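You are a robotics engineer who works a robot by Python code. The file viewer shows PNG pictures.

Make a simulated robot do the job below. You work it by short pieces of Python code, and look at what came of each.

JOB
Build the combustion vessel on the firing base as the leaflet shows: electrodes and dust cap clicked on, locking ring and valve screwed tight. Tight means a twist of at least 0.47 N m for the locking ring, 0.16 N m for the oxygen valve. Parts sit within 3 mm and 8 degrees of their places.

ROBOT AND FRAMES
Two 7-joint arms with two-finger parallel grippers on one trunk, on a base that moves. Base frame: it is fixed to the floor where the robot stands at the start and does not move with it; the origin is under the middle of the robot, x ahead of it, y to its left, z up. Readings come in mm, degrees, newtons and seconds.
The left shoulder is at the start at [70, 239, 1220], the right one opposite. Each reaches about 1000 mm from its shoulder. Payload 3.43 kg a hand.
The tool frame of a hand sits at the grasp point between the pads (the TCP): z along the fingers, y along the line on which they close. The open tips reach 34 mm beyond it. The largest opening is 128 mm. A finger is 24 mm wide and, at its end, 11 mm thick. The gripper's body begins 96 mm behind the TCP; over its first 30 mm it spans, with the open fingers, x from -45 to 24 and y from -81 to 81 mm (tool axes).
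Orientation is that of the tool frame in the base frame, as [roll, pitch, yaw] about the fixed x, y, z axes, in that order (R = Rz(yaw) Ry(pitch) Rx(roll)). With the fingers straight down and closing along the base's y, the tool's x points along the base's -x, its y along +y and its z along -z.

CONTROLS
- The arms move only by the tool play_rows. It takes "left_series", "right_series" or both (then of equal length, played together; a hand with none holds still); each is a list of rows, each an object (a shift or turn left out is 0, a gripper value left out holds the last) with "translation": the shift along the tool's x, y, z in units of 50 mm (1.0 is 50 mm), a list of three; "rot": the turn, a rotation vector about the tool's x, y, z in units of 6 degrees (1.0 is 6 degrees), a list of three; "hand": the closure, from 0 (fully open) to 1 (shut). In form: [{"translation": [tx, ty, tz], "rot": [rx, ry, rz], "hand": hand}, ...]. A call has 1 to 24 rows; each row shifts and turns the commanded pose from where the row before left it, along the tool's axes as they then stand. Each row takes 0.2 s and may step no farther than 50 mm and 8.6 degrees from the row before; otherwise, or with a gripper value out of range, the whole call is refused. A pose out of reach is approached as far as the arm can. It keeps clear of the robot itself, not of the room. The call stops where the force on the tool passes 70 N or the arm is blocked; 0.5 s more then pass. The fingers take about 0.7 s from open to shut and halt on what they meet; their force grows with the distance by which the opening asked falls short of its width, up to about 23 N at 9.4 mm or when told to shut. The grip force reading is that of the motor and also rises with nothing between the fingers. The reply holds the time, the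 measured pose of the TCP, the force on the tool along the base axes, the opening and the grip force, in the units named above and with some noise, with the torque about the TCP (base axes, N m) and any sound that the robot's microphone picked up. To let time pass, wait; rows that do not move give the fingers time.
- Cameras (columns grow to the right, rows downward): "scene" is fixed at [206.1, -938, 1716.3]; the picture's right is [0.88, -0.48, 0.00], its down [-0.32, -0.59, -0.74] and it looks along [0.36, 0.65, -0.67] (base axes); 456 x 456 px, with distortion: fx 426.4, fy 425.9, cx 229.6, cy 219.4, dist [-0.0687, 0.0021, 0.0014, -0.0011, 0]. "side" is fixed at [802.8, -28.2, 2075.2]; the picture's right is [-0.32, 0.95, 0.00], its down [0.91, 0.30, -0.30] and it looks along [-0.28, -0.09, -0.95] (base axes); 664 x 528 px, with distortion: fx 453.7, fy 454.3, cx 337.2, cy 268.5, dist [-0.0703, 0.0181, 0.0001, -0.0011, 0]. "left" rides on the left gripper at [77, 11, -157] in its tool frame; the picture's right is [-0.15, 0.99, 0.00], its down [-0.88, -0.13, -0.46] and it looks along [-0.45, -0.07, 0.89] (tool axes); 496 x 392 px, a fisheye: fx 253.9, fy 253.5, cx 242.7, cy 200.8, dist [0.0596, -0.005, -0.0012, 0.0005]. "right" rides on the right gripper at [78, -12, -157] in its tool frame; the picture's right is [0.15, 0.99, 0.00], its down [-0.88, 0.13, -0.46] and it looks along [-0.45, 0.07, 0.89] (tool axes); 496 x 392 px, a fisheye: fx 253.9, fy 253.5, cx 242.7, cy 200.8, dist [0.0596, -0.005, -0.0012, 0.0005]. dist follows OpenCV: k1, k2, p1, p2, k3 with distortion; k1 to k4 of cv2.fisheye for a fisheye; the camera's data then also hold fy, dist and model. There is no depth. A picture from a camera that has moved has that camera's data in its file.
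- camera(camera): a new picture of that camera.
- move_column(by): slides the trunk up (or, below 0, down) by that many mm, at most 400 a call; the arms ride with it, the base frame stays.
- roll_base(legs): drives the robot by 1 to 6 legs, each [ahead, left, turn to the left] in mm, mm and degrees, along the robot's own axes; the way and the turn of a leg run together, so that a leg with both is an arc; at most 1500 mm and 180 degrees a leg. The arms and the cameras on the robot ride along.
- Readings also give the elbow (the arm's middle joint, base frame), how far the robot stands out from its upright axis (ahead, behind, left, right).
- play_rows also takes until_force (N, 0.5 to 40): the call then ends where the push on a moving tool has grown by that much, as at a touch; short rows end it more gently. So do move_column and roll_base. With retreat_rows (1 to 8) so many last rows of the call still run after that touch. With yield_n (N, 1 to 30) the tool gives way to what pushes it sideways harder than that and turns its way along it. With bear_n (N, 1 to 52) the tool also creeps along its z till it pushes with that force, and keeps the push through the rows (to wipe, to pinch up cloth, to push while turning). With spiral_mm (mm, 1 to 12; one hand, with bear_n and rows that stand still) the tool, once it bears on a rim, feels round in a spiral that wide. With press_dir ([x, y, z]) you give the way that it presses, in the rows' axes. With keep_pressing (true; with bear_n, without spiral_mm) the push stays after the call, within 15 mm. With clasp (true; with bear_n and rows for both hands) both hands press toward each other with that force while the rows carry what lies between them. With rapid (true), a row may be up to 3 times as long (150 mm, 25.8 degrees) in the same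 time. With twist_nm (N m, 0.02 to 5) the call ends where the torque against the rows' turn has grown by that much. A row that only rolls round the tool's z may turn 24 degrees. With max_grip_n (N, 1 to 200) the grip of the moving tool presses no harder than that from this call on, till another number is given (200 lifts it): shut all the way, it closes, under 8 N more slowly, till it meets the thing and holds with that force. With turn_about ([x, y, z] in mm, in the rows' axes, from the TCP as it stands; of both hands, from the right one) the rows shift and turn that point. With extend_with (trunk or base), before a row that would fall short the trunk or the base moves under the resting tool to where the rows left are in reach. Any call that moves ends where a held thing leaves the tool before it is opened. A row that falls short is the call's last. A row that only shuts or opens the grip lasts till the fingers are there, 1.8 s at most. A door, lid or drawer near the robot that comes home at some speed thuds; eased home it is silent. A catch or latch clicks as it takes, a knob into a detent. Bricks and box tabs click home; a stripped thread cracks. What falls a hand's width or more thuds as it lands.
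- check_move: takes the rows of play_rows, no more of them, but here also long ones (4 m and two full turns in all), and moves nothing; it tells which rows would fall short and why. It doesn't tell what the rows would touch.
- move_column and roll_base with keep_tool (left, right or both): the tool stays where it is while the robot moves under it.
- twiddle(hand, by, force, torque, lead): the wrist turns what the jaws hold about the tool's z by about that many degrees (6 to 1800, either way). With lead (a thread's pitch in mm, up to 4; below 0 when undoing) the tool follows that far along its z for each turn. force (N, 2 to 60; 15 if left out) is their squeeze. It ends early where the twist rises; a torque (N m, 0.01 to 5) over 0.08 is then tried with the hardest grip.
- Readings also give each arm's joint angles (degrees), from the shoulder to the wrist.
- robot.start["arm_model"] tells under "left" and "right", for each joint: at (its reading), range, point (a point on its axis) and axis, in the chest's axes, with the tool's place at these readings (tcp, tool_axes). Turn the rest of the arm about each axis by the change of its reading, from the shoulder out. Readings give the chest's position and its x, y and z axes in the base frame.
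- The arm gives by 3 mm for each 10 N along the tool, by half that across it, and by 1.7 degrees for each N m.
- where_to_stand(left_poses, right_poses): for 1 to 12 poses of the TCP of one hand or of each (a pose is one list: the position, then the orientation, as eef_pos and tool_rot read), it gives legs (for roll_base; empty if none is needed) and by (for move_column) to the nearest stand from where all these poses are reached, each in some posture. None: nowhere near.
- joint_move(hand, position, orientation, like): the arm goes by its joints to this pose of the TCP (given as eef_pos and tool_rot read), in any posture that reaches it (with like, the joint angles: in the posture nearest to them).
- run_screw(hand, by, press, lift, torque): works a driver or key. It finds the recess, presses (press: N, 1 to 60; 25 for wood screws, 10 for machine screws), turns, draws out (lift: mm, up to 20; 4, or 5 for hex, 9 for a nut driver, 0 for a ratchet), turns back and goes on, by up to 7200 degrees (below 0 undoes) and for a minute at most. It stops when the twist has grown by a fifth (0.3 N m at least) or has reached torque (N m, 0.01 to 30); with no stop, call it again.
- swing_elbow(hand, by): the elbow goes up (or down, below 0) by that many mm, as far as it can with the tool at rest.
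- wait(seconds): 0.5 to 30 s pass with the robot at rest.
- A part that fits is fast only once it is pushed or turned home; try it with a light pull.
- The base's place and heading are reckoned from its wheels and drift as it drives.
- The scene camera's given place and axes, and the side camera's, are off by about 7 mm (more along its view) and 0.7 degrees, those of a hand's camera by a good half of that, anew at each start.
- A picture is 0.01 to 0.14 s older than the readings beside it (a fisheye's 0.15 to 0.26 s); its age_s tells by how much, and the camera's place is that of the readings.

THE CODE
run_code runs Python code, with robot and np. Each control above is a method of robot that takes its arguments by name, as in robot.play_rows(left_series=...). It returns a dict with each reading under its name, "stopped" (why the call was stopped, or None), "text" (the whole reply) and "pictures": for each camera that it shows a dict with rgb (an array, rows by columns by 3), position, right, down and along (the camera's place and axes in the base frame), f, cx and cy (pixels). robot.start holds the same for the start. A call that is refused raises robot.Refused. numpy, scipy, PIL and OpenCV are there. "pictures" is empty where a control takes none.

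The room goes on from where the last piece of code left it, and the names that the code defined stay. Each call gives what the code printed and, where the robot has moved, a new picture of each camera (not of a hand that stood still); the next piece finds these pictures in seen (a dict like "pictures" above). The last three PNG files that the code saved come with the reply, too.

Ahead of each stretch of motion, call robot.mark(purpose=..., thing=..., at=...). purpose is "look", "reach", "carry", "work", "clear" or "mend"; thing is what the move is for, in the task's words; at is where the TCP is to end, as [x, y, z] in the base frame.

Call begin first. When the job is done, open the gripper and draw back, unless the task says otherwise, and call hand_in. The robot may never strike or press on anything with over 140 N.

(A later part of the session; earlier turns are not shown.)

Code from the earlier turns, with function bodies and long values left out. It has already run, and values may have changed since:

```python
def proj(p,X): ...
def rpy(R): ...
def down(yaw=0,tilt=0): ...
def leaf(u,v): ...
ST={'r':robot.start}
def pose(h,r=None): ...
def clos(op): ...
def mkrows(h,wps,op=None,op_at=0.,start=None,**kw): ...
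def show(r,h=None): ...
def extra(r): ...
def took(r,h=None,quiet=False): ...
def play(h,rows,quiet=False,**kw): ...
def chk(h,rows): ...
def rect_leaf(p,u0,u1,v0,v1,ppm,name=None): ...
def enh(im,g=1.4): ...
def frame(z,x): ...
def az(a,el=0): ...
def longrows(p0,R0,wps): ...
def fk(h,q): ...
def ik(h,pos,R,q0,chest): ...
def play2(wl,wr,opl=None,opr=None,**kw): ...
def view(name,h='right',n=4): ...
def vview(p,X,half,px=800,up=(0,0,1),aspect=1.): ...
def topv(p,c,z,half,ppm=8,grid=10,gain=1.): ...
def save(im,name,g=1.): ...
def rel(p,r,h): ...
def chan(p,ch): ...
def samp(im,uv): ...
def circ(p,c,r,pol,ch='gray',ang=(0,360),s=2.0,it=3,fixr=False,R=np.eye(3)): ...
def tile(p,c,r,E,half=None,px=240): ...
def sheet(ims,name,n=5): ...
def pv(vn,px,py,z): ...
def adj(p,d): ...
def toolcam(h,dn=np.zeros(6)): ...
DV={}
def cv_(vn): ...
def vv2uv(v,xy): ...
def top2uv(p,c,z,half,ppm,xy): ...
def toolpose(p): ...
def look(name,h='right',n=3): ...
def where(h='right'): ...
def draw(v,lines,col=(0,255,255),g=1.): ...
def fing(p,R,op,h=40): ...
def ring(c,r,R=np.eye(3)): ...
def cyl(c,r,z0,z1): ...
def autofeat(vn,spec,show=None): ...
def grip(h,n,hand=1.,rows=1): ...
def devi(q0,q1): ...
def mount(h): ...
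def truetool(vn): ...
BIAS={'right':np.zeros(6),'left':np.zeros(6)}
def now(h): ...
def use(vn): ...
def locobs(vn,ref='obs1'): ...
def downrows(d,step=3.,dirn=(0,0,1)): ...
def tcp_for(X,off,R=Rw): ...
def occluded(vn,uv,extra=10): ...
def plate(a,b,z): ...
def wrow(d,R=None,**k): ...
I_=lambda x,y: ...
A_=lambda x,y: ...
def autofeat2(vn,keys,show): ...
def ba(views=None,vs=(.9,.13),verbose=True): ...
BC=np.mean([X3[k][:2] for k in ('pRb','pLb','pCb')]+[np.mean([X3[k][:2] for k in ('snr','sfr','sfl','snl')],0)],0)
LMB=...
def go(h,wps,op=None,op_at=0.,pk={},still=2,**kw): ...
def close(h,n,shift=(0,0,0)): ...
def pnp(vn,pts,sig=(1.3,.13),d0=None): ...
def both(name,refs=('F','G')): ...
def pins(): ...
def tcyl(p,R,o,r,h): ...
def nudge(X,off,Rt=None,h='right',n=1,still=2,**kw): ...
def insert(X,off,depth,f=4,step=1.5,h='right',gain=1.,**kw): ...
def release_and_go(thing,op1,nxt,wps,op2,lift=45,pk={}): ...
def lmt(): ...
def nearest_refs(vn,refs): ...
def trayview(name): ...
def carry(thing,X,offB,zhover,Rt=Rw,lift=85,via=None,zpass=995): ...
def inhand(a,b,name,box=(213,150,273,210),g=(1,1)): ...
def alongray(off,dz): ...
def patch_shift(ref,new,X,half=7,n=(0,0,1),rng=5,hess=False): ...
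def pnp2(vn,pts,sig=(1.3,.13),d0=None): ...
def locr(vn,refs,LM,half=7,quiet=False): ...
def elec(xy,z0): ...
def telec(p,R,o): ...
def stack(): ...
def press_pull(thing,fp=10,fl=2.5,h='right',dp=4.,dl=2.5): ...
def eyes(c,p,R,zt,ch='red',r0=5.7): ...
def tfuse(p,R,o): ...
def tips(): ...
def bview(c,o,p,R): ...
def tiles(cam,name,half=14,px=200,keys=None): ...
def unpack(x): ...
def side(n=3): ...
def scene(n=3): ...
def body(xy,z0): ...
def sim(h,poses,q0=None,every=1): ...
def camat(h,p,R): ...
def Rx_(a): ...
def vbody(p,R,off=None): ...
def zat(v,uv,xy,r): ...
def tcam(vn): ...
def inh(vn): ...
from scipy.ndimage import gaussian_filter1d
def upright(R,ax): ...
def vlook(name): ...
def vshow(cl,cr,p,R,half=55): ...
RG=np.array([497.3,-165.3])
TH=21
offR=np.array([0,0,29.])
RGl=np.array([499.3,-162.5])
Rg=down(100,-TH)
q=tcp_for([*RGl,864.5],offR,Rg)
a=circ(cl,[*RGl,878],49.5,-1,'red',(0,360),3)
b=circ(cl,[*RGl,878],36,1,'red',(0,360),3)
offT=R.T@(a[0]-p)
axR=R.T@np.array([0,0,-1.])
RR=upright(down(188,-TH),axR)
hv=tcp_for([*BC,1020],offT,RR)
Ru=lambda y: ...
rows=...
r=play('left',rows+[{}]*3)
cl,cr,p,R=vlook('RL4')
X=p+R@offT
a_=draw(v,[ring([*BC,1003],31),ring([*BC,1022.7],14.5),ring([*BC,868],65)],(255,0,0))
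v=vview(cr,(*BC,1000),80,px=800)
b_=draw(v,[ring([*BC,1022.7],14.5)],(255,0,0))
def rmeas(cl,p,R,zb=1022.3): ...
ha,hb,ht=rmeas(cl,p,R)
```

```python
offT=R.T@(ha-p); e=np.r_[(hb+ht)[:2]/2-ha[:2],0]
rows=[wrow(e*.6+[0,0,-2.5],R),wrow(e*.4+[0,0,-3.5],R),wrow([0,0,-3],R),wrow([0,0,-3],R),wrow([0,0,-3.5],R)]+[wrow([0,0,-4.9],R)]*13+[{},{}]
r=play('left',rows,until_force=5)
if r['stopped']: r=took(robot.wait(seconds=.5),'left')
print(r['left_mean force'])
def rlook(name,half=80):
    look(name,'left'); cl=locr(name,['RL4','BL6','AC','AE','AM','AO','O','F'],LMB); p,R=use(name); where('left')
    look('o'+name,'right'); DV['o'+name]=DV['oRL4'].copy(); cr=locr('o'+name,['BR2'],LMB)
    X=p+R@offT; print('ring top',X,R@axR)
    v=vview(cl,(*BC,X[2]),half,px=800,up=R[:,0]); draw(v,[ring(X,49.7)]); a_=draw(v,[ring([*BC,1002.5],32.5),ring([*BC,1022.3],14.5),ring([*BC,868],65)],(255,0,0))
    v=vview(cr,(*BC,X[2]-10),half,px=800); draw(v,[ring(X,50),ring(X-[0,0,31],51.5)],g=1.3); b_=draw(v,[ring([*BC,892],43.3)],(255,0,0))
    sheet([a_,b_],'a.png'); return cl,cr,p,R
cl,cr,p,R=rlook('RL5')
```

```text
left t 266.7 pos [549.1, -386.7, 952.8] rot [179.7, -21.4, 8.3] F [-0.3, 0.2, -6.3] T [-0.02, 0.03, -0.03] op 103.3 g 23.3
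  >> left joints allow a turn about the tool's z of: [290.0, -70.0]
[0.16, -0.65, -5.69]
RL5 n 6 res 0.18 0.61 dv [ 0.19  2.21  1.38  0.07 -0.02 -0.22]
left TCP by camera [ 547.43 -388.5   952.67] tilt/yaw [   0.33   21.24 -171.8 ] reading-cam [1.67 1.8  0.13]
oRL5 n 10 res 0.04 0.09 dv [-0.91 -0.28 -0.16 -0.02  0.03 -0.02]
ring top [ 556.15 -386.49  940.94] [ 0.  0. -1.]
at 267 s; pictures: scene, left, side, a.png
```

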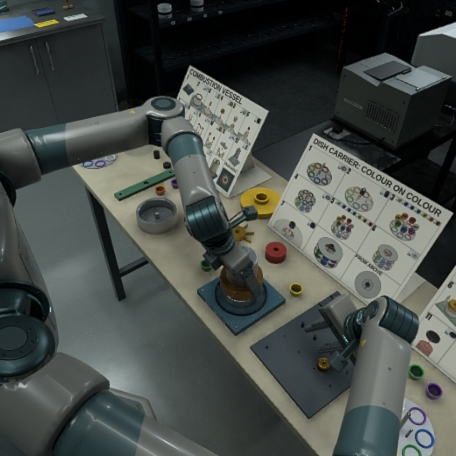

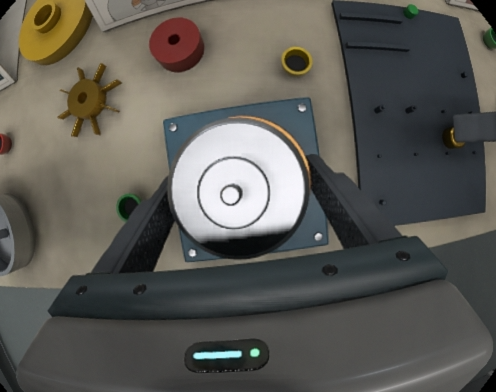

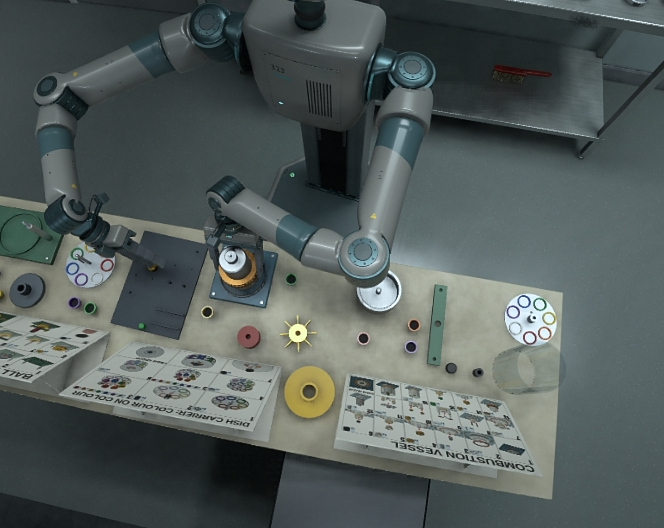

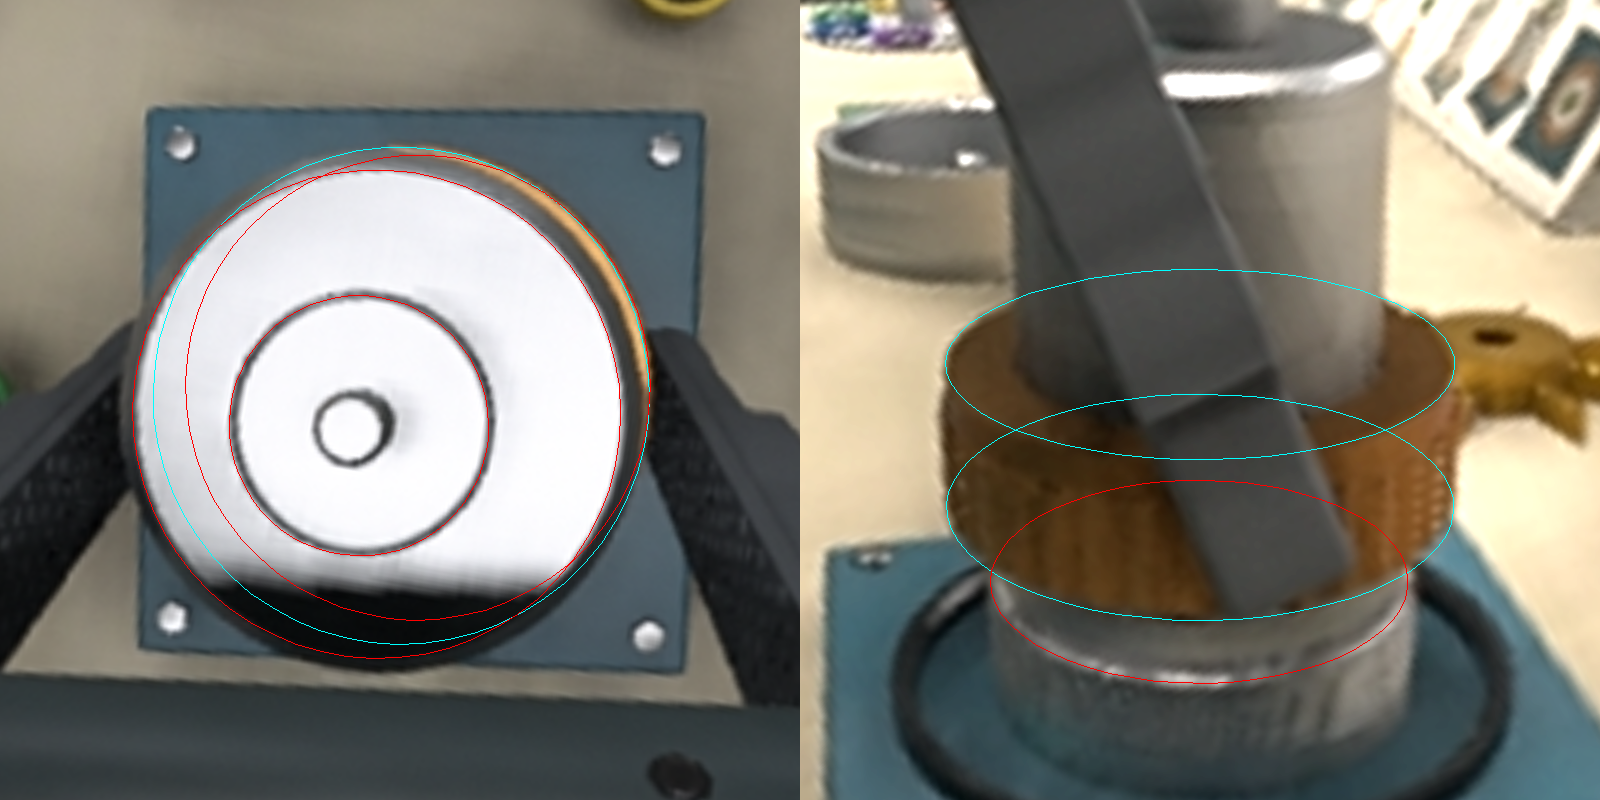

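```python
X=p+R@offT; e=np.array([556.0-X[0],-386.85-X[1],0])
rows=[wrow(e+[0,0,-3],R)]+[wrow([0,0,-3.5],R)]*3+[wrow([0,0,-1.3],R)]*18
r=play('left',rows,until_force=8)
r=took(robot.wait(seconds=.5),'left'); print(r['left_mean force'])
cl,cr,p,R=rlook('RL6')
```

```text
left t 270.1 pos [549.4, -386.5, 929.6] rot [179.9, -21.6, 8.3] F [1.9, 0.7, -5.7] T [-0.33, -0.11, -0.08] op 103.3 g 22.9
STOPPED stopped in row 15 (left hand): the force on the tool changed by as much as was asked; the commanded pose now lies on the row's line, as far along as the tool got
  >> left joints allow a turn about the tool's z of: [300.0, -70.0] | stopped in row 15 (left hand): the force on the tool changed by as much as was asked; the commanded pose now lies on the row's line, as far along as the tool got
left t 270.6 pos [549.4, -386.5, 929.6] rot [179.9, -21.5, 8.2] F [1.6, 0.2, -6.5] T [-0.3, -0.07, -0.04] op 103.3 g 22.5
[1.23, -0.15, -5.68]
RL6 n 5 res 0.09 0.55 dv [ 1.13  3.02 -0.48  0.13  0.03 -0.03]
left TCP by camera [ 547.01 -388.59  930.99] tilt/yaw [   0.3    21.49 -171.68] reading-cam [ 2.39  2.09 -1.39]
oRL6 n 9 res 0.03 0.13 dv [-0.99 -0.3  -0.22 -0.03  0.03 -0.01]
ring top [ 555.77 -386.54  919.29] [ 0.01  0.   -1.  ]
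at 271 s; pictures: scene, left, side, a.png
```

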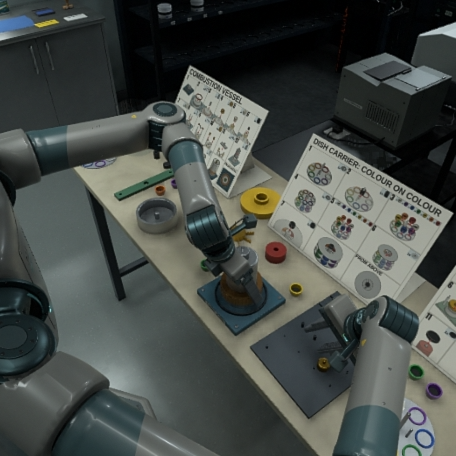

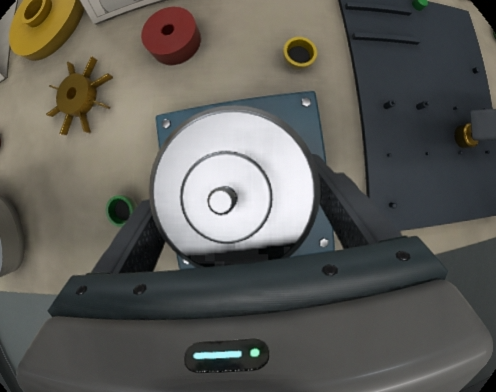

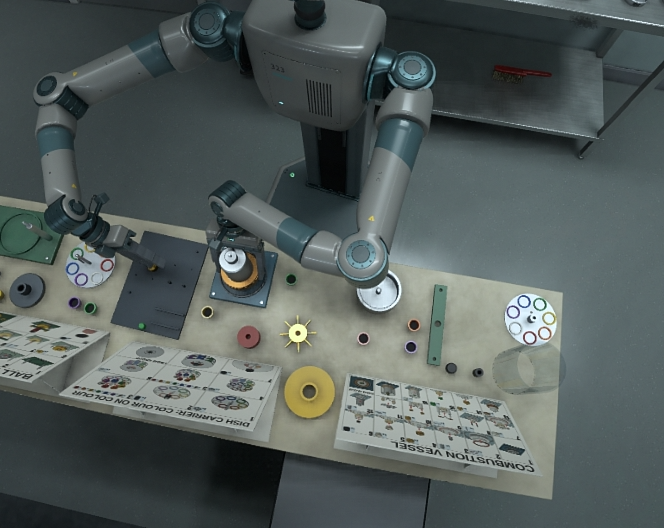

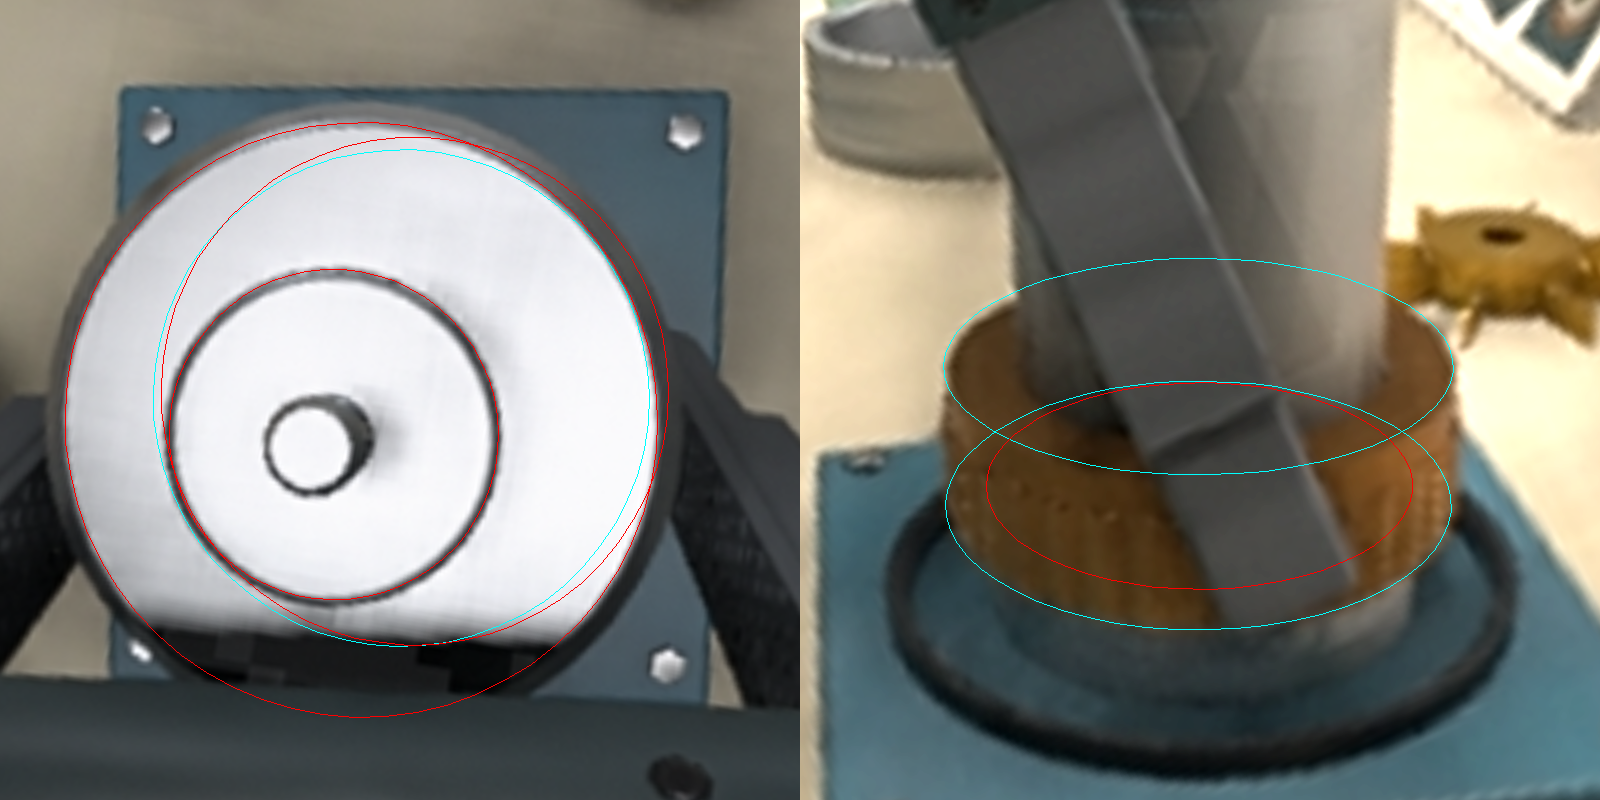

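```python
AXR=np.array([-np.sin(np.radians(21.3)),0,np.cos(np.radians(21.3))]); PIV=[4.1,-.3,14.2]
def cone(deg,step=8.4,**kw):
    n=int(np.ceil(abs(deg)/step)); rows=[{'rot':[float(x) for x in AXR*deg/n/6]}]*n
    r=took(robot.play_rows(left_series=rows,turn_about=PIV,**kw),'left')
    p,R=pose('left'); X=p+R@np.array(PIV); F=np.array(r['left_wrist_force']); T=np.array(r['left_torque'])+np.cross(p-X,F)/1000
    print('  ring top',X,'yaw %.1f'%((rpy(R)[2]-180)%360),'axis',np.round(R@AXR,3),'T about ring',np.round(T,2),'j',r['left_joint angles'],r['left_elbow']); return r
robot.mark(purpose='work',thing='locking ring',at=list(pose('left')[0]))
r=cone(125,bear_n=4,press_dir=[float(x) for x in AXR],twist_nm=.4)
```

```text
left t 274.2 pos [559.6, -379.0, 930.1] rot [180.0, -21.7, -116.8] F [-2.4, -3.9, -4.0] T [0.11, 0.1, 0.09] op 103.3 g 22.6
  >> left joints allow a turn about the tool's z of: [130.0, -250.0]
  ring top [ 555.78 -387.22  918.42] yaw 63.2 axis [-0.   -0.01 -1.  ] T about ring [0.12 0.09 0.09] j [86.4, 19.7, -95.9, 98.2, -80.4, 66.4, -41.5] [495.3, 22.3, 1194.6]
at 274 s; pictures: scene, left, side
```

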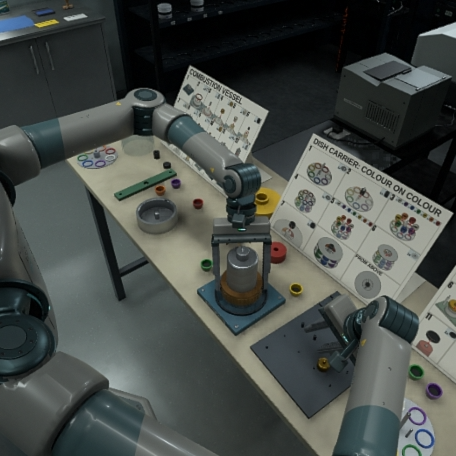

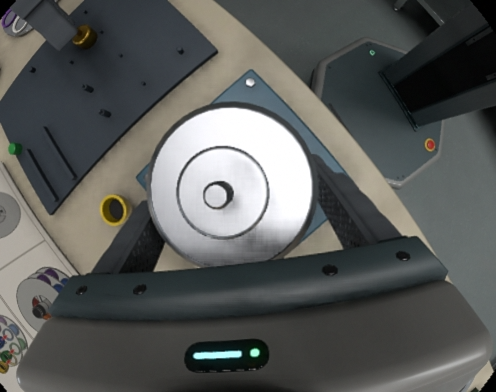

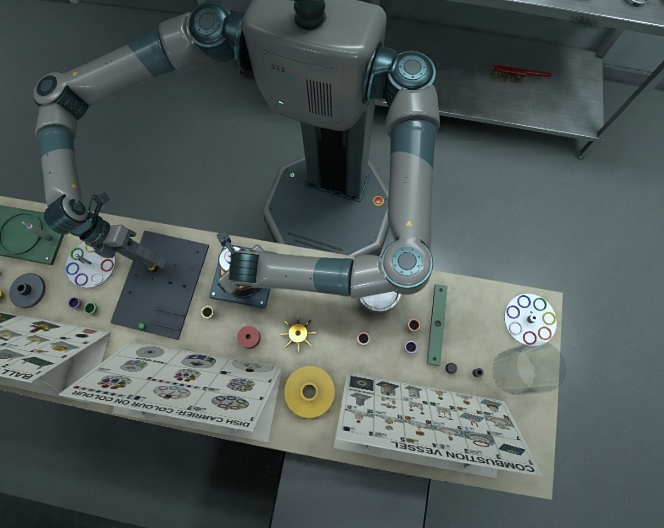

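```python
r=cone(125,bear_n=4,press_dir=[float(x) for x in AXR],twist_nm=.4)
look('oRL7','right'); DV['oRL7']=DV['oRL6'].copy(); cr=locr('oRL7',['BR2'],LMB)
def rshow(names,name='a.png'):
    ims=[]
    for vn in names:
        v=vview(cv_(vn),(*BC,900),65,px=700); ims.append(draw(v,[ring([*BC,918],50),ring([*BC,887],51.5)],g=1.5))
    sheet(ims,name)
rshow(['oRL6','oRL7'])
```

```text
left t 277.8 pos [560.4, -392.9, 930.5] rot [-179.6, -21.3, 118.0] F [-4.8, 3.6, -0.5] T [0.15, -0.04, 0.11] op 103.1 g 23.1
  >> left joints allow a turn about the tool's z of: [10.0, -340.0]
  ring top [ 555.83 -385.16  918.76] yaw 298.0 axis [-0.01 -0.   -1.  ] T about ring [ 0.11 -0.09  0.09] j [87.7, -2.5, -98.0, 77.7, -83.6, 101.7, -161.1] [511.2, -142.1, 1201.5]
oRL7 n 7 res 0.12 0.23 dv [-0.91 -0.35 -0.19 -0.01 -0.01  0.  ]
at 278 s; pictures: scene, left, side, a.png
```

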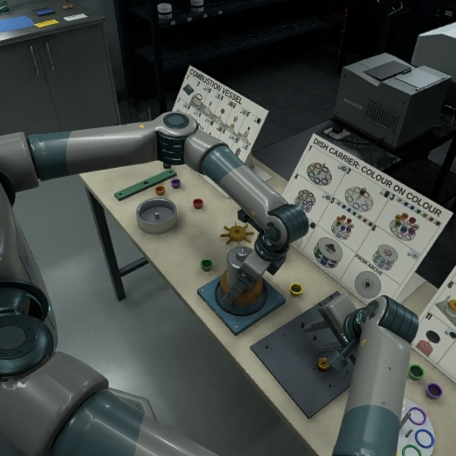

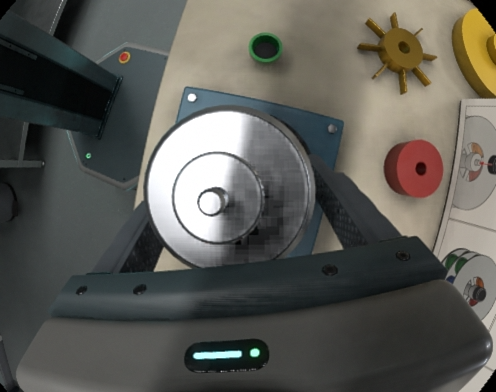

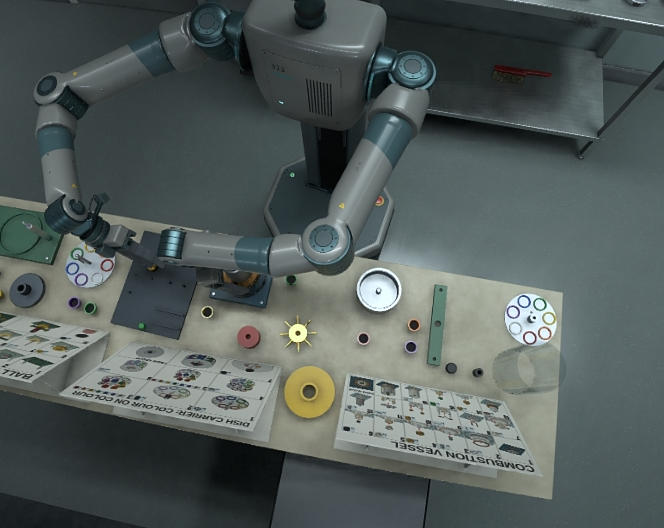

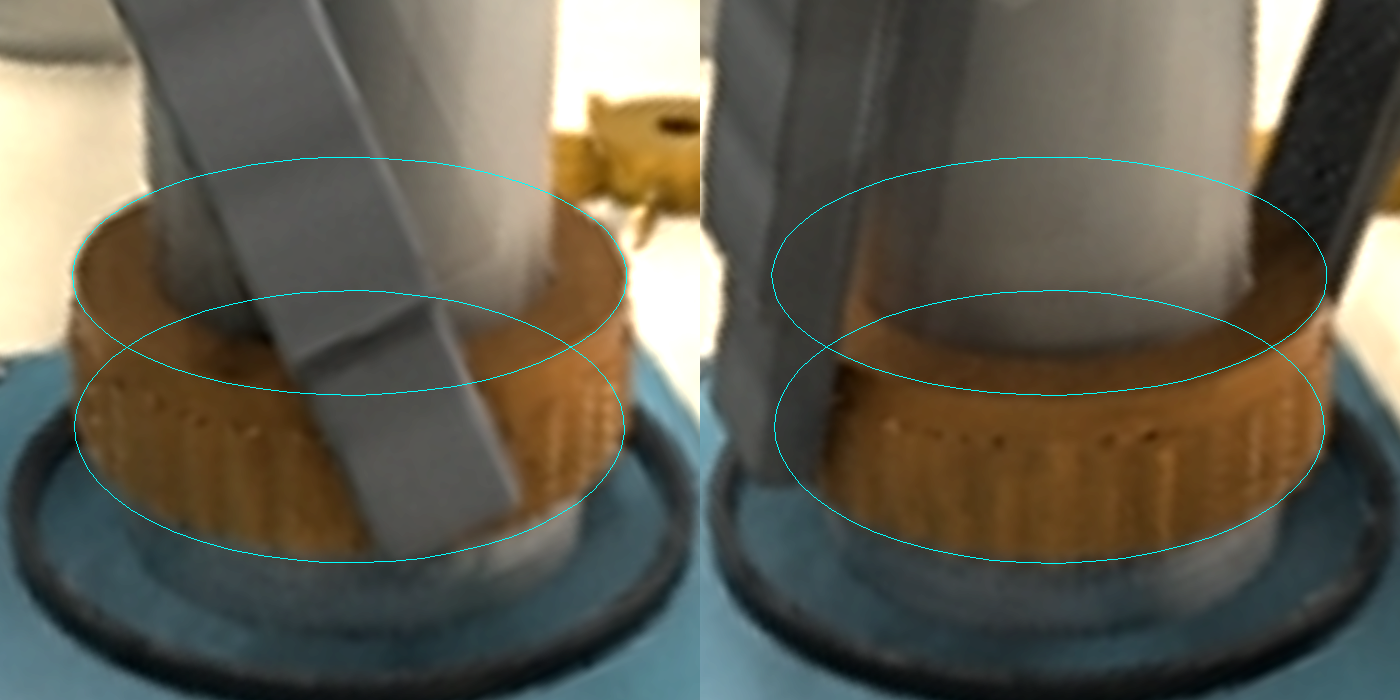

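```python
def rz(vn,azs,r=51.5,zr=(878,898)):
    cam=cv_(vn); im=chan(cam,'red'); zs=np.arange(zr[0],zr[1],.1); out=[]
    for a0 in azs:
        A=np.radians(np.arange(a0-6,a0+6.1,1.)); X=np.array([[[BC[0]+r*np.cos(a),BC[1]+r*np.sin(a),z] for z in zs] for a in A])
        pr=samp(im,proj(cam,X.reshape(-1,3)).reshape(len(A),len(zs),2)).mean(0); d=gaussian_filter1d(pr,6,order=1); d=np.clip(d-.5*d.max(),0,None); out.append((zs*d).sum()/d.sum())
    return np.round(out,2)
for vn in ('oRL6','oRL7'): print(vn,rz(vn,(-125,-110,-100,-50,-40)))
print(ST['r']['text'])
```

```text
oRL6 [888.89 888.88 888.59 889.02 888.83]
oRL7 [887.77 887.67 887.61 887.88 887.55]
time_s: 277.8
left_eef_pos: [560.4, -392.9, 930.5]
left_tool_rot: [-179.6, -21.3, 118.0]
left_wrist_force: [-4.8, 3.6, -0.5]
left_torque: [0.15, -0.04, 0.11]
left_opening: 103.1
left_gripper_force: 23.1
left_joint angles: [87.7, -2.5, -98.0, 77.7, -83.6, 101.7, -161.1]
left_elbow: [511.2, -142.1, 1201.5]
right_eef_pos: [612.8, -618.8, 949.5]
right_tool_rot: [149.9, 4.1, -173.5]
right_wrist_force: [0.6, 0.2, -0.6]
right_torque: [0.01, 0.0, -0.01]
right_opening: 40.1
right_gripper_force: 0.1
right_joint angles: [68.9, 58.0, -70.0, 98.4, -76.6, 74.8, -152.1]
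right_elbow: [321.8, -916.0, 1142.1]
left joints allow a turn about the tool's z of: [10.0, -340.0]
trunk travel left (down, up): [-703.0, 237.0]
robot x, y, heading: [14.9, -329.5, -0.2]
stands out: [653.0, 299.0, 300.0, 670.0]
chest position: [18.7, -332.4, 1222.4]
chest axes: [[1.0, -0.002, -0.0038], [0.002, 1.0, 0.0017], [0.0038, -0.0017, 1.0]]
at 278 s; pictures: none, as the robot has not moved
```

```python
def back(deg,dz=0.):
    n=int(np.ceil(deg/12.6)); w=np.ones(n); w[0]=w[-1]=.6; w/=w.sum()
    rows=[{'hand':clos(120)}]+[{'rot':[float(x) for x in -AXR*deg*k/6],'translation':[float(x) for x in AXR*dz*k/50]} for k in w]+[{},{'hand':1.}]
    r=took(robot.play_rows(left_series=rows,turn_about=PIV,rapid=True),'left'); p,R=pose('left'); print('  ring top by hand',p+R@np.array(PIV),r['left_joint angles']); return r
r=back(250)
if not r['stopped']:
    r=cone(125,bear_n=4,press_dir=[float(x) for x in AXR],twist_nm=.3)
look('oRL8','right'); DV['oRL8']=DV['oRL7'].copy(); cr=locr('oRL8',['BR2'],LMB); print(rz('oRL8',(-125,-110,-100,-80,-50,-40))); rshow(['oRL7','oRL8'])
```

```text
left t 283.9 pos [547.7, -387.7, 928.3] rot [-179.8, -21.3, 8.2] F [0.3, 4.6, 0.0] T [0.13, -0.1, -0.01] op 103.6 g 22.9
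  >> left joints allow a turn about the tool's z of: [300.0, -70.0]
  ring top by hand [ 556.54 -386.07  916.56] [82.4, 7.9, -93.3, 111.6, -118.5, 97.0, 111.4]
left t 287.6 pos [560.6, -379.7, 927.2] rot [-179.9, -21.9, -116.8] F [-3.0, 0.0, 4.2] T [-0.13, 0.11, 0.08] op 103.6 g 23.4
  >> left joints allow a turn about the tool's z of: [130.0, -250.0]
  ring top [ 556.79 -387.97  915.55] yaw 63.2 axis [-0.   -0.01 -1.  ] T about ring [-0.1   0.06  0.1 ] j [83.9, 19.9, -92.7, 98.1, -82.5, 69.0, -41.2] [496.1, 24.9, 1176.2]
oRL8 n 7 res 0.06 0.18 dv [-1.11 -0.02 -0.97 -0.04 -0.08 -0.02]
[886.86 887.23 886.79 886.57 886.72 886.75]
at 288 s; pictures: scene, left, side, a.png
```

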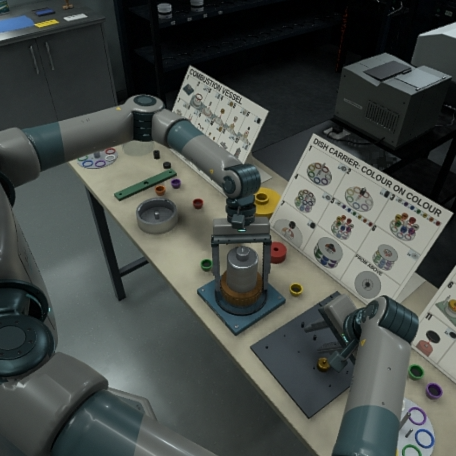

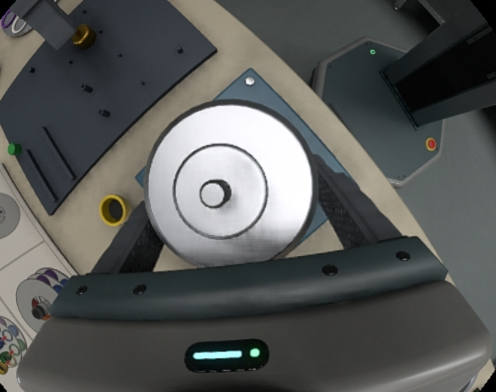

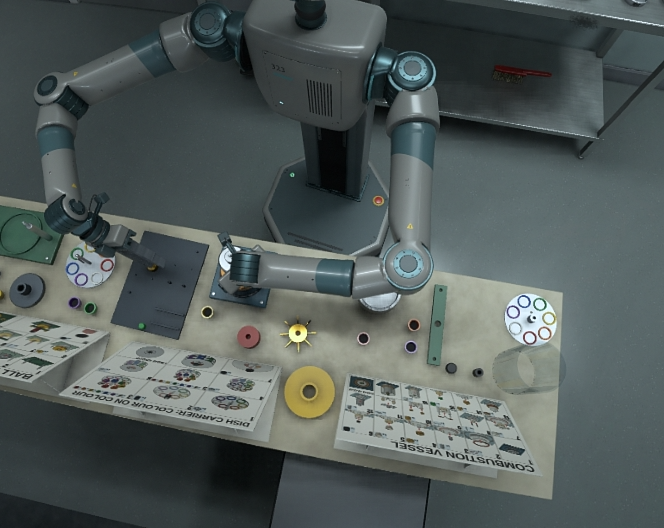

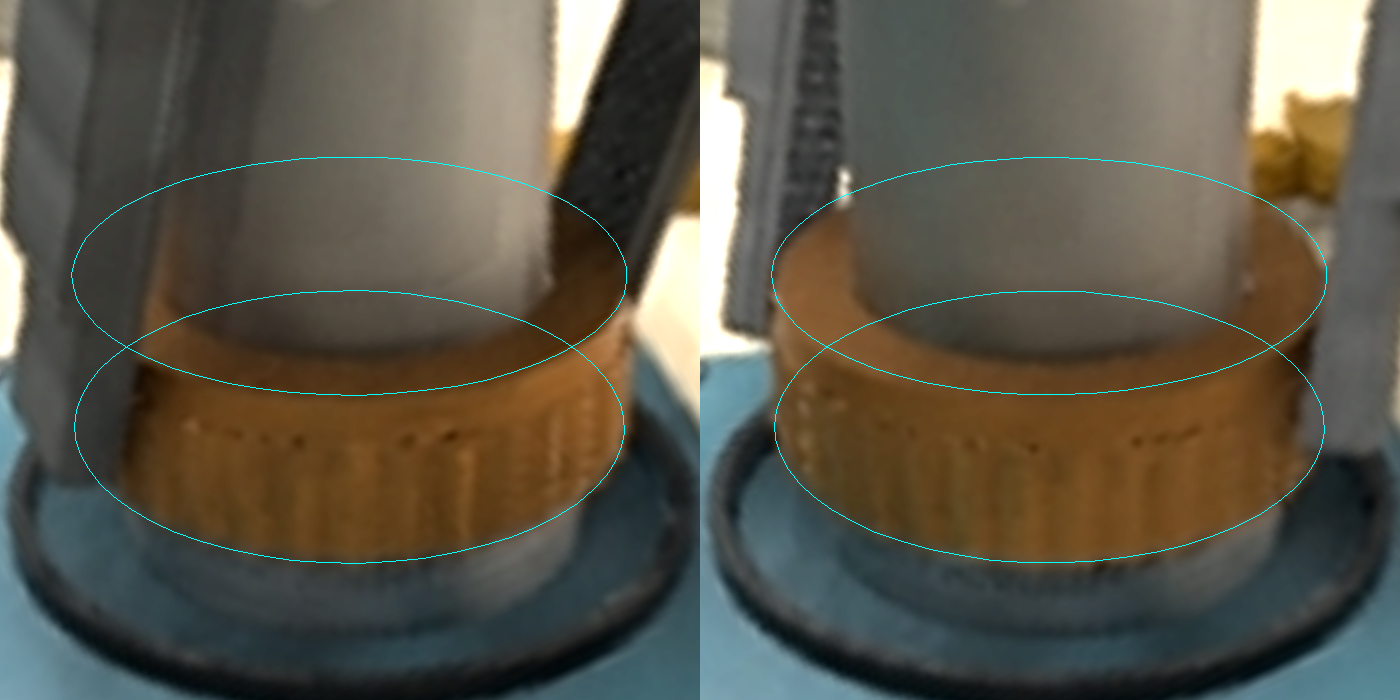

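```python
r=cone(125,bear_n=3,press_dir=[float(x) for x in AXR],twist_nm=.25)
look('oRL9','right'); DV['oRL9']=DV['oRL8'].copy(); cr=locr('oRL9',['BR2'],LMB); print(rz('oRL9',(-125,-110,-100,-80,-50,-40)))
```

```text
left t 291.1 pos [560.3, -392.5, 926.5] rot [-179.6, -21.4, 118.3] F [-5.1, 5.2, 3.8] T [0.07, 0.19, 0.08] op 103.6 g 23.1
  >> left joints allow a turn about the tool's z of: [10.0, -340.0]
  ring top [ 555.68 -384.77  914.78] yaw 298.3 axis [-0.01 -0.   -1.  ] T about ring [-0.02  0.11  0.06] j [86.6, -2.5, -96.7, 77.3, -84.8, 102.9, -161.0] [507.8, -141.6, 1191.6]
oRL9 n 7 res 0.08 0.16 dv [-0.66 -0.3  -0.95  0.   -0.08  0.06]
[886.11 886.03 886.   885.95 886.59 886.37]
at 291 s; pictures: scene, left, side
```

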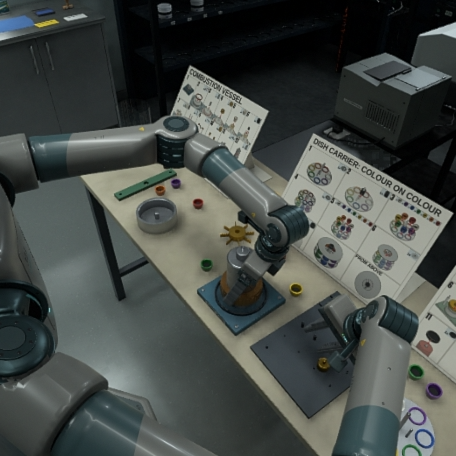

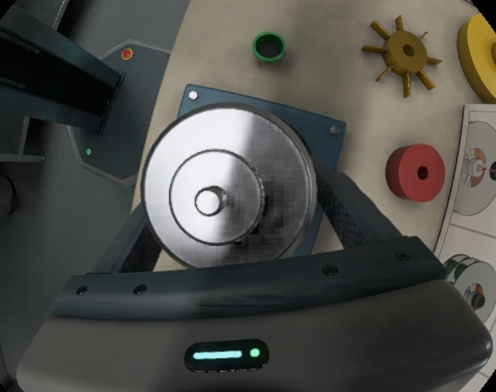

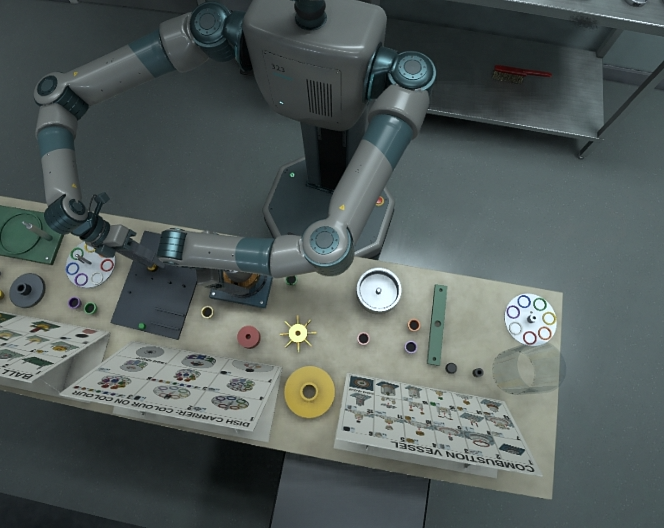

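```python
r=back(250,dz=-1.)
if not r['stopped']: r=cone(125,bear_n=3,press_dir=[float(x) for x in AXR],twist_nm=.25)
if not r['stopped'] and r['left_torque'][2]<.17: r=cone(125,bear_n=3,press_dir=[float(x) for x in AXR],twist_nm=.25)
look('oRL10','right'); DV['oRL10']=DV['oRL9'].copy(); cr=locr('oRL10',['BR2'],LMB); print(rz('oRL10',(-125,-110,-100,-80,-50,-40)))
```

```text
left t 298.0 pos [548.7, -386.6, 926.1] rot [179.9, -21.3, 8.4] F [-0.4, 4.2, 0.3] T [-0.22, -0.09, -0.03] op 103.6 g 23.3
  >> left joints allow a turn about the tool's z of: [300.0, -70.0]
  ring top by hand [ 557.54 -385.02  914.36] [85.3, 7.7, -96.5, 111.7, -116.9, 93.6, 113.2]
left t 301.6 pos [559.8, -379.7, 925.8] rot [-179.6, -21.5, -116.6] F [-1.6, -1.4, 2.4] T [0.04, 0.07, 0.07] op 103.6 g 22.8
  >> left joints allow a turn about the tool's z of: [130.0, -250.0]
  ring top [ 556.12 -387.94  914.09] yaw 63.4 axis [ 0.   -0.01 -1.  ] T about ring [0.08 0.04 0.08] j [85.8, 19.8, -95.4, 98.3, -81.2, 66.7, -41.1] [500.0, 25.5, 1186.1]
left t 305.2 pos [561.7, -393.7, 923.2] rot [-179.6, -21.5, 118.2] F [-2.3, 1.8, 3.3] T [0.09, 0.12, 0.07] op 103.5 g 22.7
  >> left joints allow a turn about the tool's z of: [10.0, -340.0]
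  ring top [ 557.09 -385.94  911.49] yaw 298.2 axis [-0.01 -0.   -1.  ] T about ring [0.04 0.08 0.06] j [87.3, -2.7, -97.9, 77.3, -84.0, 101.9, -161.2] [510.9, -143.5, 1196.0]
oRL10 n 8 res 0.07 0.23 dv [-0.95 -0.21 -1.5  -0.03 -0.07  0.01]
[884.77 885.1  884.95 884.86 884.95 884.93]
at 305 s; pictures: scene, side
```

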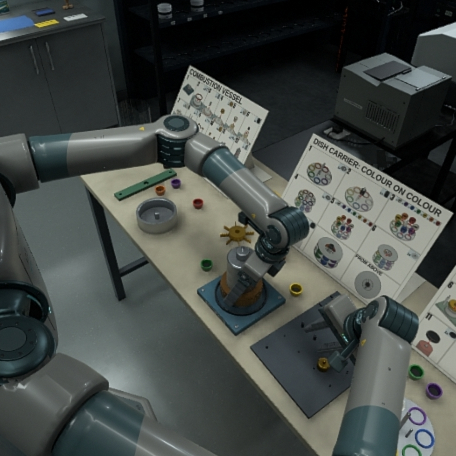

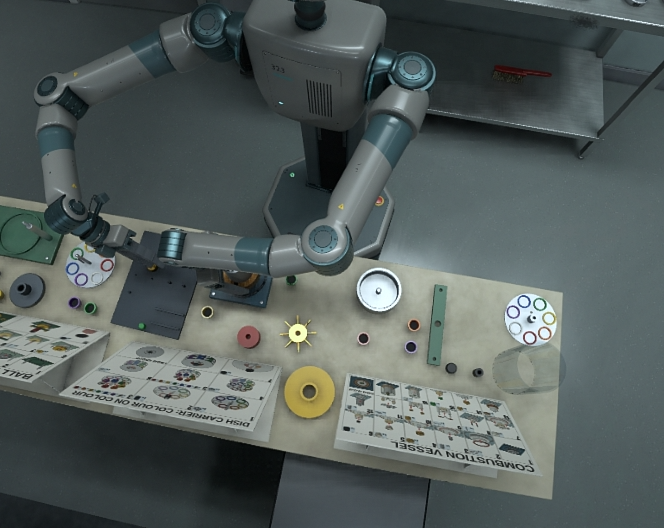

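```python
r=back(250,dz=-1.8)
if not r['stopped']: r=cone(125,bear_n=3,press_dir=[float(x) for x in AXR],twist_nm=.22)
if not r['stopped'] and r['left_torque'][2]<.17: r=cone(125,bear_n=3,press_dir=[float(x) for x in AXR],twist_nm=.22)
look('oRL11','right'); DV['oRL11']=DV['oRL10'].copy(); cr=locr('oRL11',['BR2'],LMB); print(rz('oRL11',(-125,-110,-100,-80,-50,-40)))
```

```text
left t 311.6 pos [548.3, -387.2, 925.7] rot [-179.8, -21.2, 8.4] F [-0.9, 1.8, 0.6] T [0.04, 0.0, 0.05] op 103.5 g 23.2
  >> left joints allow a turn about the tool's z of: [300.0, -70.0]
  ring top by hand [ 557.11 -385.55  913.94] [81.4, 8.0, -92.4, 111.7, -119.2, 97.8, 111.0]
left t 315.2 pos [560.4, -377.3, 923.6] rot [-179.8, -21.7, -116.6] F [0.8, -0.5, 1.6] T [-0.11, 0.03, 0.09] op 103.5 g 23.1
  >> left joints allow a turn about the tool's z of: [130.0, -250.0]
  ring top [ 556.66 -385.56  911.92] yaw 63.4 axis [-0.   -0.01 -1.  ] T about ring [-0.09  0.03  0.08] j [83.3, 20.1, -92.1, 98.3, -83.2, 69.4, -40.8] [494.6, 24.8, 1171.3]
left t 318.9 pos [561.1, -394.6, 922.8] rot [-179.9, -21.4, 118.4] F [-0.7, 2.5, 1.4] T [0.14, 0.04, 0.08] op 103.4 g 23.2
  >> left joints allow a turn about the tool's z of: [10.0, -350.0]
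  ring top [ 556.53 -386.84  911.08] yaw 298.4 axis [-0.  0. -1.] T about ring [0.1  0.03 0.09] j [86.3, -2.6, -96.6, 77.4, -85.4, 103.0, -160.8] [511.8, -143.6, 1187.0]
oRL11 n 7 res 0.08 0.11 dv [-1.79 -0.08  0.19 -0.02  0.03  0.02]
[883.63 883.58 883.34 883.23 883.27 883.12]
at 319 s; pictures: scene, side
```

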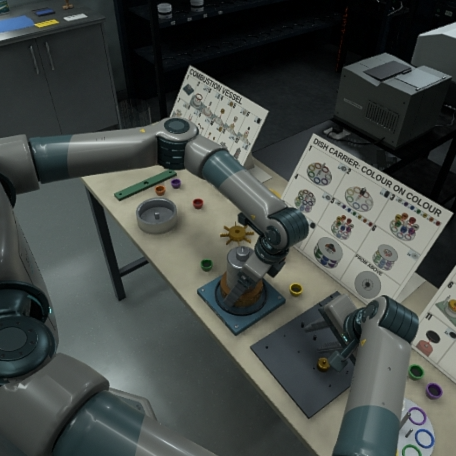

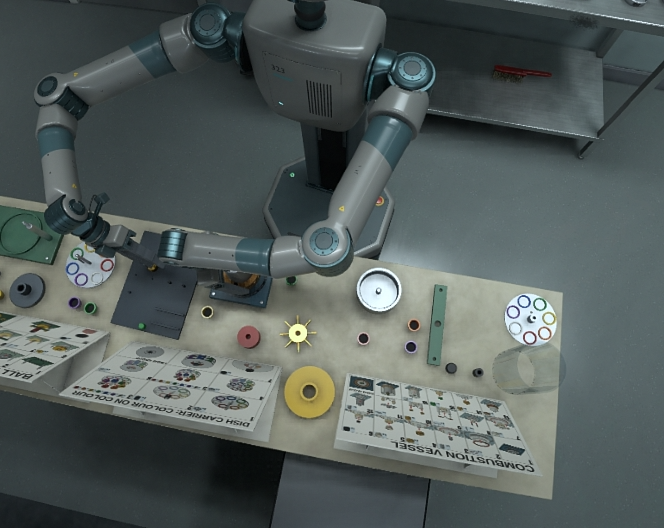

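```python
r=back(250,dz=-1.2)
if not r['stopped']: r=cone(125,step=6.,bear_n=3,press_dir=[float(x) for x in AXR],twist_nm=.25)
look('oRL12','right'); DV['oRL12']=DV['oRL11'].copy(); cr=locr('oRL12',['BR2'],LMB); print(rz('oRL12',(-125,-110,-100,-80,-50,-40),zr=(874,894)))
```

```text
left t 324.2 pos [548.3, -388.0, 924.6] rot [180.0, -21.3, 8.3] F [-1.5, 1.1, 0.5] T [-0.05, -0.15, -0.03] op 103.8 g 22.8
  >> left joints allow a turn about the tool's z of: [300.0, -70.0]
  ring top by hand [ 557.14 -386.41  912.86] [83.6, 7.9, -95.4, 111.7, -118.1, 94.8, 112.5]
left t 328.0 pos [555.6, -378.1, 922.7] rot [-179.6, -21.4, -80.0] F [2.4, -1.3, -0.4] T [0.0, -0.06, -0.59] op 103.8 g 23.2
STOPPED stopped in row 17 (left hand): the torque grew by the amount asked; the commanded pose is now the measured one
  >> left joints allow a turn about the tool's z of: [180.0, -180.0] | stopped in row 17 (left hand): the torque grew by the amount asked; the commanded pose is now the measured one
  ring top [ 557.56 -386.89  910.98] yaw 100.0 axis [ 0.01 -0.   -1.  ] T about ring [ 0.01 -0.03 -0.61] j [86.4, 22.3, -97.8, 110.0, -100.4, 61.4, 9.8] [497.1, 40.6, 1190.2]
oRL12 n 7 res 0.07 0.22 dv [-1.01 -0.71 -0.1  -0.09  0.07  0.02]
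[882.83 883.26 882.98 882.71 882.82 882.77]
at 328 s; pictures: scene, left, side
```

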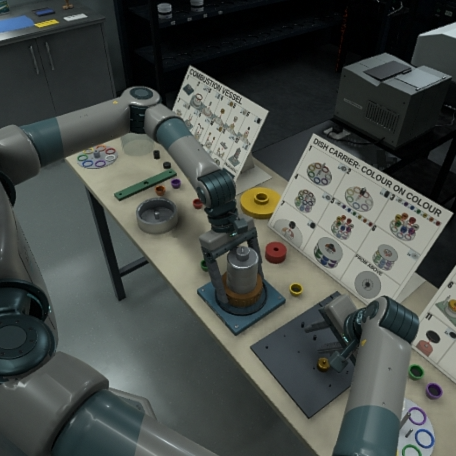

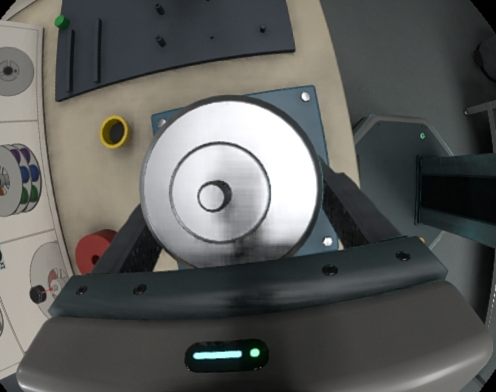

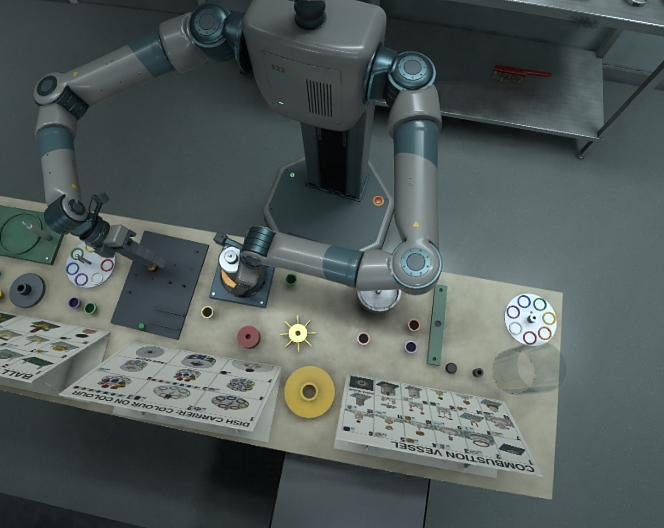

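```python
def tight(deg):
    n=int(np.ceil(abs(deg)/.8)); rows=[{'rot':[float(x) for x in AXR*deg/n/6]}]*n+[{},{}]
    r=took(robot.play_rows(left_series=rows,turn_about=PIV),'left')
    p,R=pose('left'); X=p+R@np.array(PIV); F=np.array(r['left_wrist_force']); T=np.array(r['left_torque'])+np.cross(p-X,F)/1000
    print('  yaw %.1f'%((rpy(R)[2]-180)%360),'T about ring',np.round(T,2)); return T[2]
t=tight(2.4)
for i in range(4):
    if t>.68: break
    t=tight(float(np.clip((.8-t)*2.2,.8,2.)))
```

```text
left t 329.3 pos [555.7, -377.8, 922.9] rot [180.0, -21.5, -80.0] F [1.8, -3.5, 1.2] T [-0.08, 0.03, 0.63] op 103.8 g 23.2
  >> left joints allow a turn about the tool's z of: [180.0, -170.0]
  yaw 100.0 T about ring [-0.03  0.05  0.62]
left t 329.9 pos [555.7, -377.6, 922.8] rot [-179.9, -21.7, -80.9] F [1.4, -2.2, 0.7] T [-0.09, 0.31, 0.52] op 103.8 g 23.0
  >> left joints allow a turn about the tool's z of: [180.0, -170.0]
  yaw 99.1 T about ring [-0.06  0.33  0.51]
left t 330.6 pos [555.3, -378.0, 922.6] rot [-179.8, -21.4, -81.4] F [0.4, -0.6, 0.9] T [-0.24, 0.88, -0.04] op 103.8 g 23.0
  >> left joints allow a turn about the tool's z of: [180.0, -170.0]
  yaw 98.6 T about ring [-0.23  0.89 -0.04]
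left t 331.7 pos [555.4, -377.5, 922.6] rot [-179.9, -21.3, -82.4] F [-1.6, 1.1, 0.3] T [-0.06, 0.33, 0.88] op 103.8 g 23.0
  >> left joints allow a turn about the tool's z of: [170.0, -170.0]
  yaw 97.6 T about ring [-0.07  0.31  0.89]
at 332 s; pictures: scene, side
```

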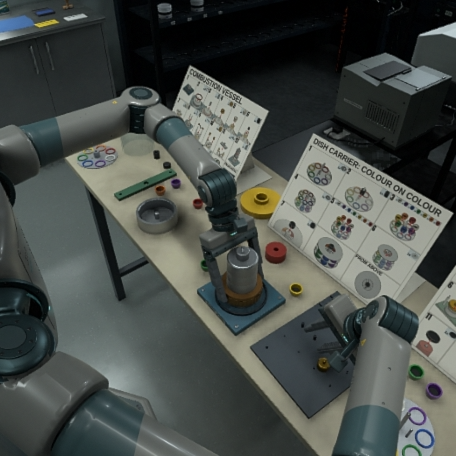

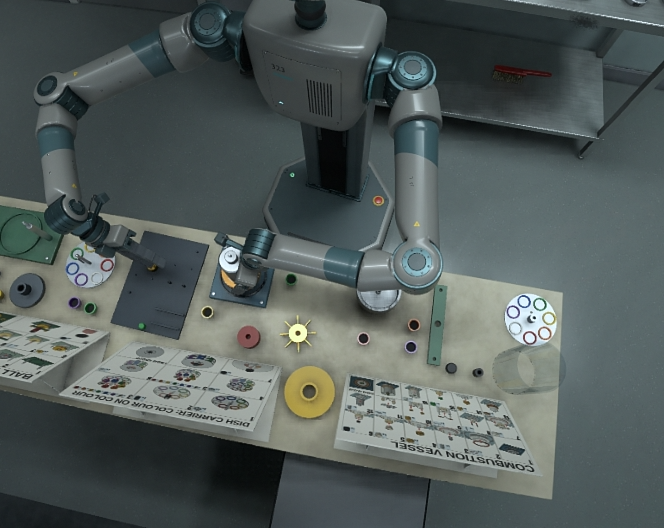

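```python
for i in range(3):
    r=took(robot.wait(seconds=.5),'left')
print(r['text'][:600])
```

```text
left t 332.2 pos [555.4, -377.6, 922.6] rot [-179.9, -21.3, -82.5] F [-3.2, 1.2, -0.4] T [-0.03, 0.32, 0.86] op 103.8 g 22.6
left t 332.7 pos [555.4, -377.6, 922.7] rot [-179.9, -21.3, -82.5] F [-1.3, 1.7, -0.2] T [-0.09, 0.52, 0.7] op 103.8 g 23.2
left t 333.2 pos [555.5, -377.8, 922.6] rot [-179.9, -21.3, -82.9] F [-1.4, -0.1, -0.6] T [-0.02, 0.38, 0.63] op 103.8 g 23.2
time_s: 333.2
left_eef_pos: [555.5, -377.8, 922.6]
left_tool_rot: [-179.9, -21.3, -82.9]
left_wrist_force: [-1.4, -0.1, -0.6]
left_mean force: [-1.82, 1.48, 0.3]
left_torque: [-0.02, 0.38, 0.63]
left_opening: 103.8
left_gripper_force: 23.2
left_joint angles: [86.3, 22.4, -97.5, 109.1, -98.4, 61.3, 5.2]
left_elbow: [494.3, 41.6, 1192.9]
right_eef_pos: [612.9, -618.5, 949.6]
right_tool_rot: [149.9, 4.1, -173.5]
right_wrist_force: [0.1, 0.6, -0.7]
right_mean force: [-0.03, 0.1, -0.05]
right_torque: [-0.01, -0.03, 0.02]
right_opening: 40.1
right_gripper_force: 0.0
right_joint angles: [69.0, 58.1,
at 333 s; pictures: scene, side
```

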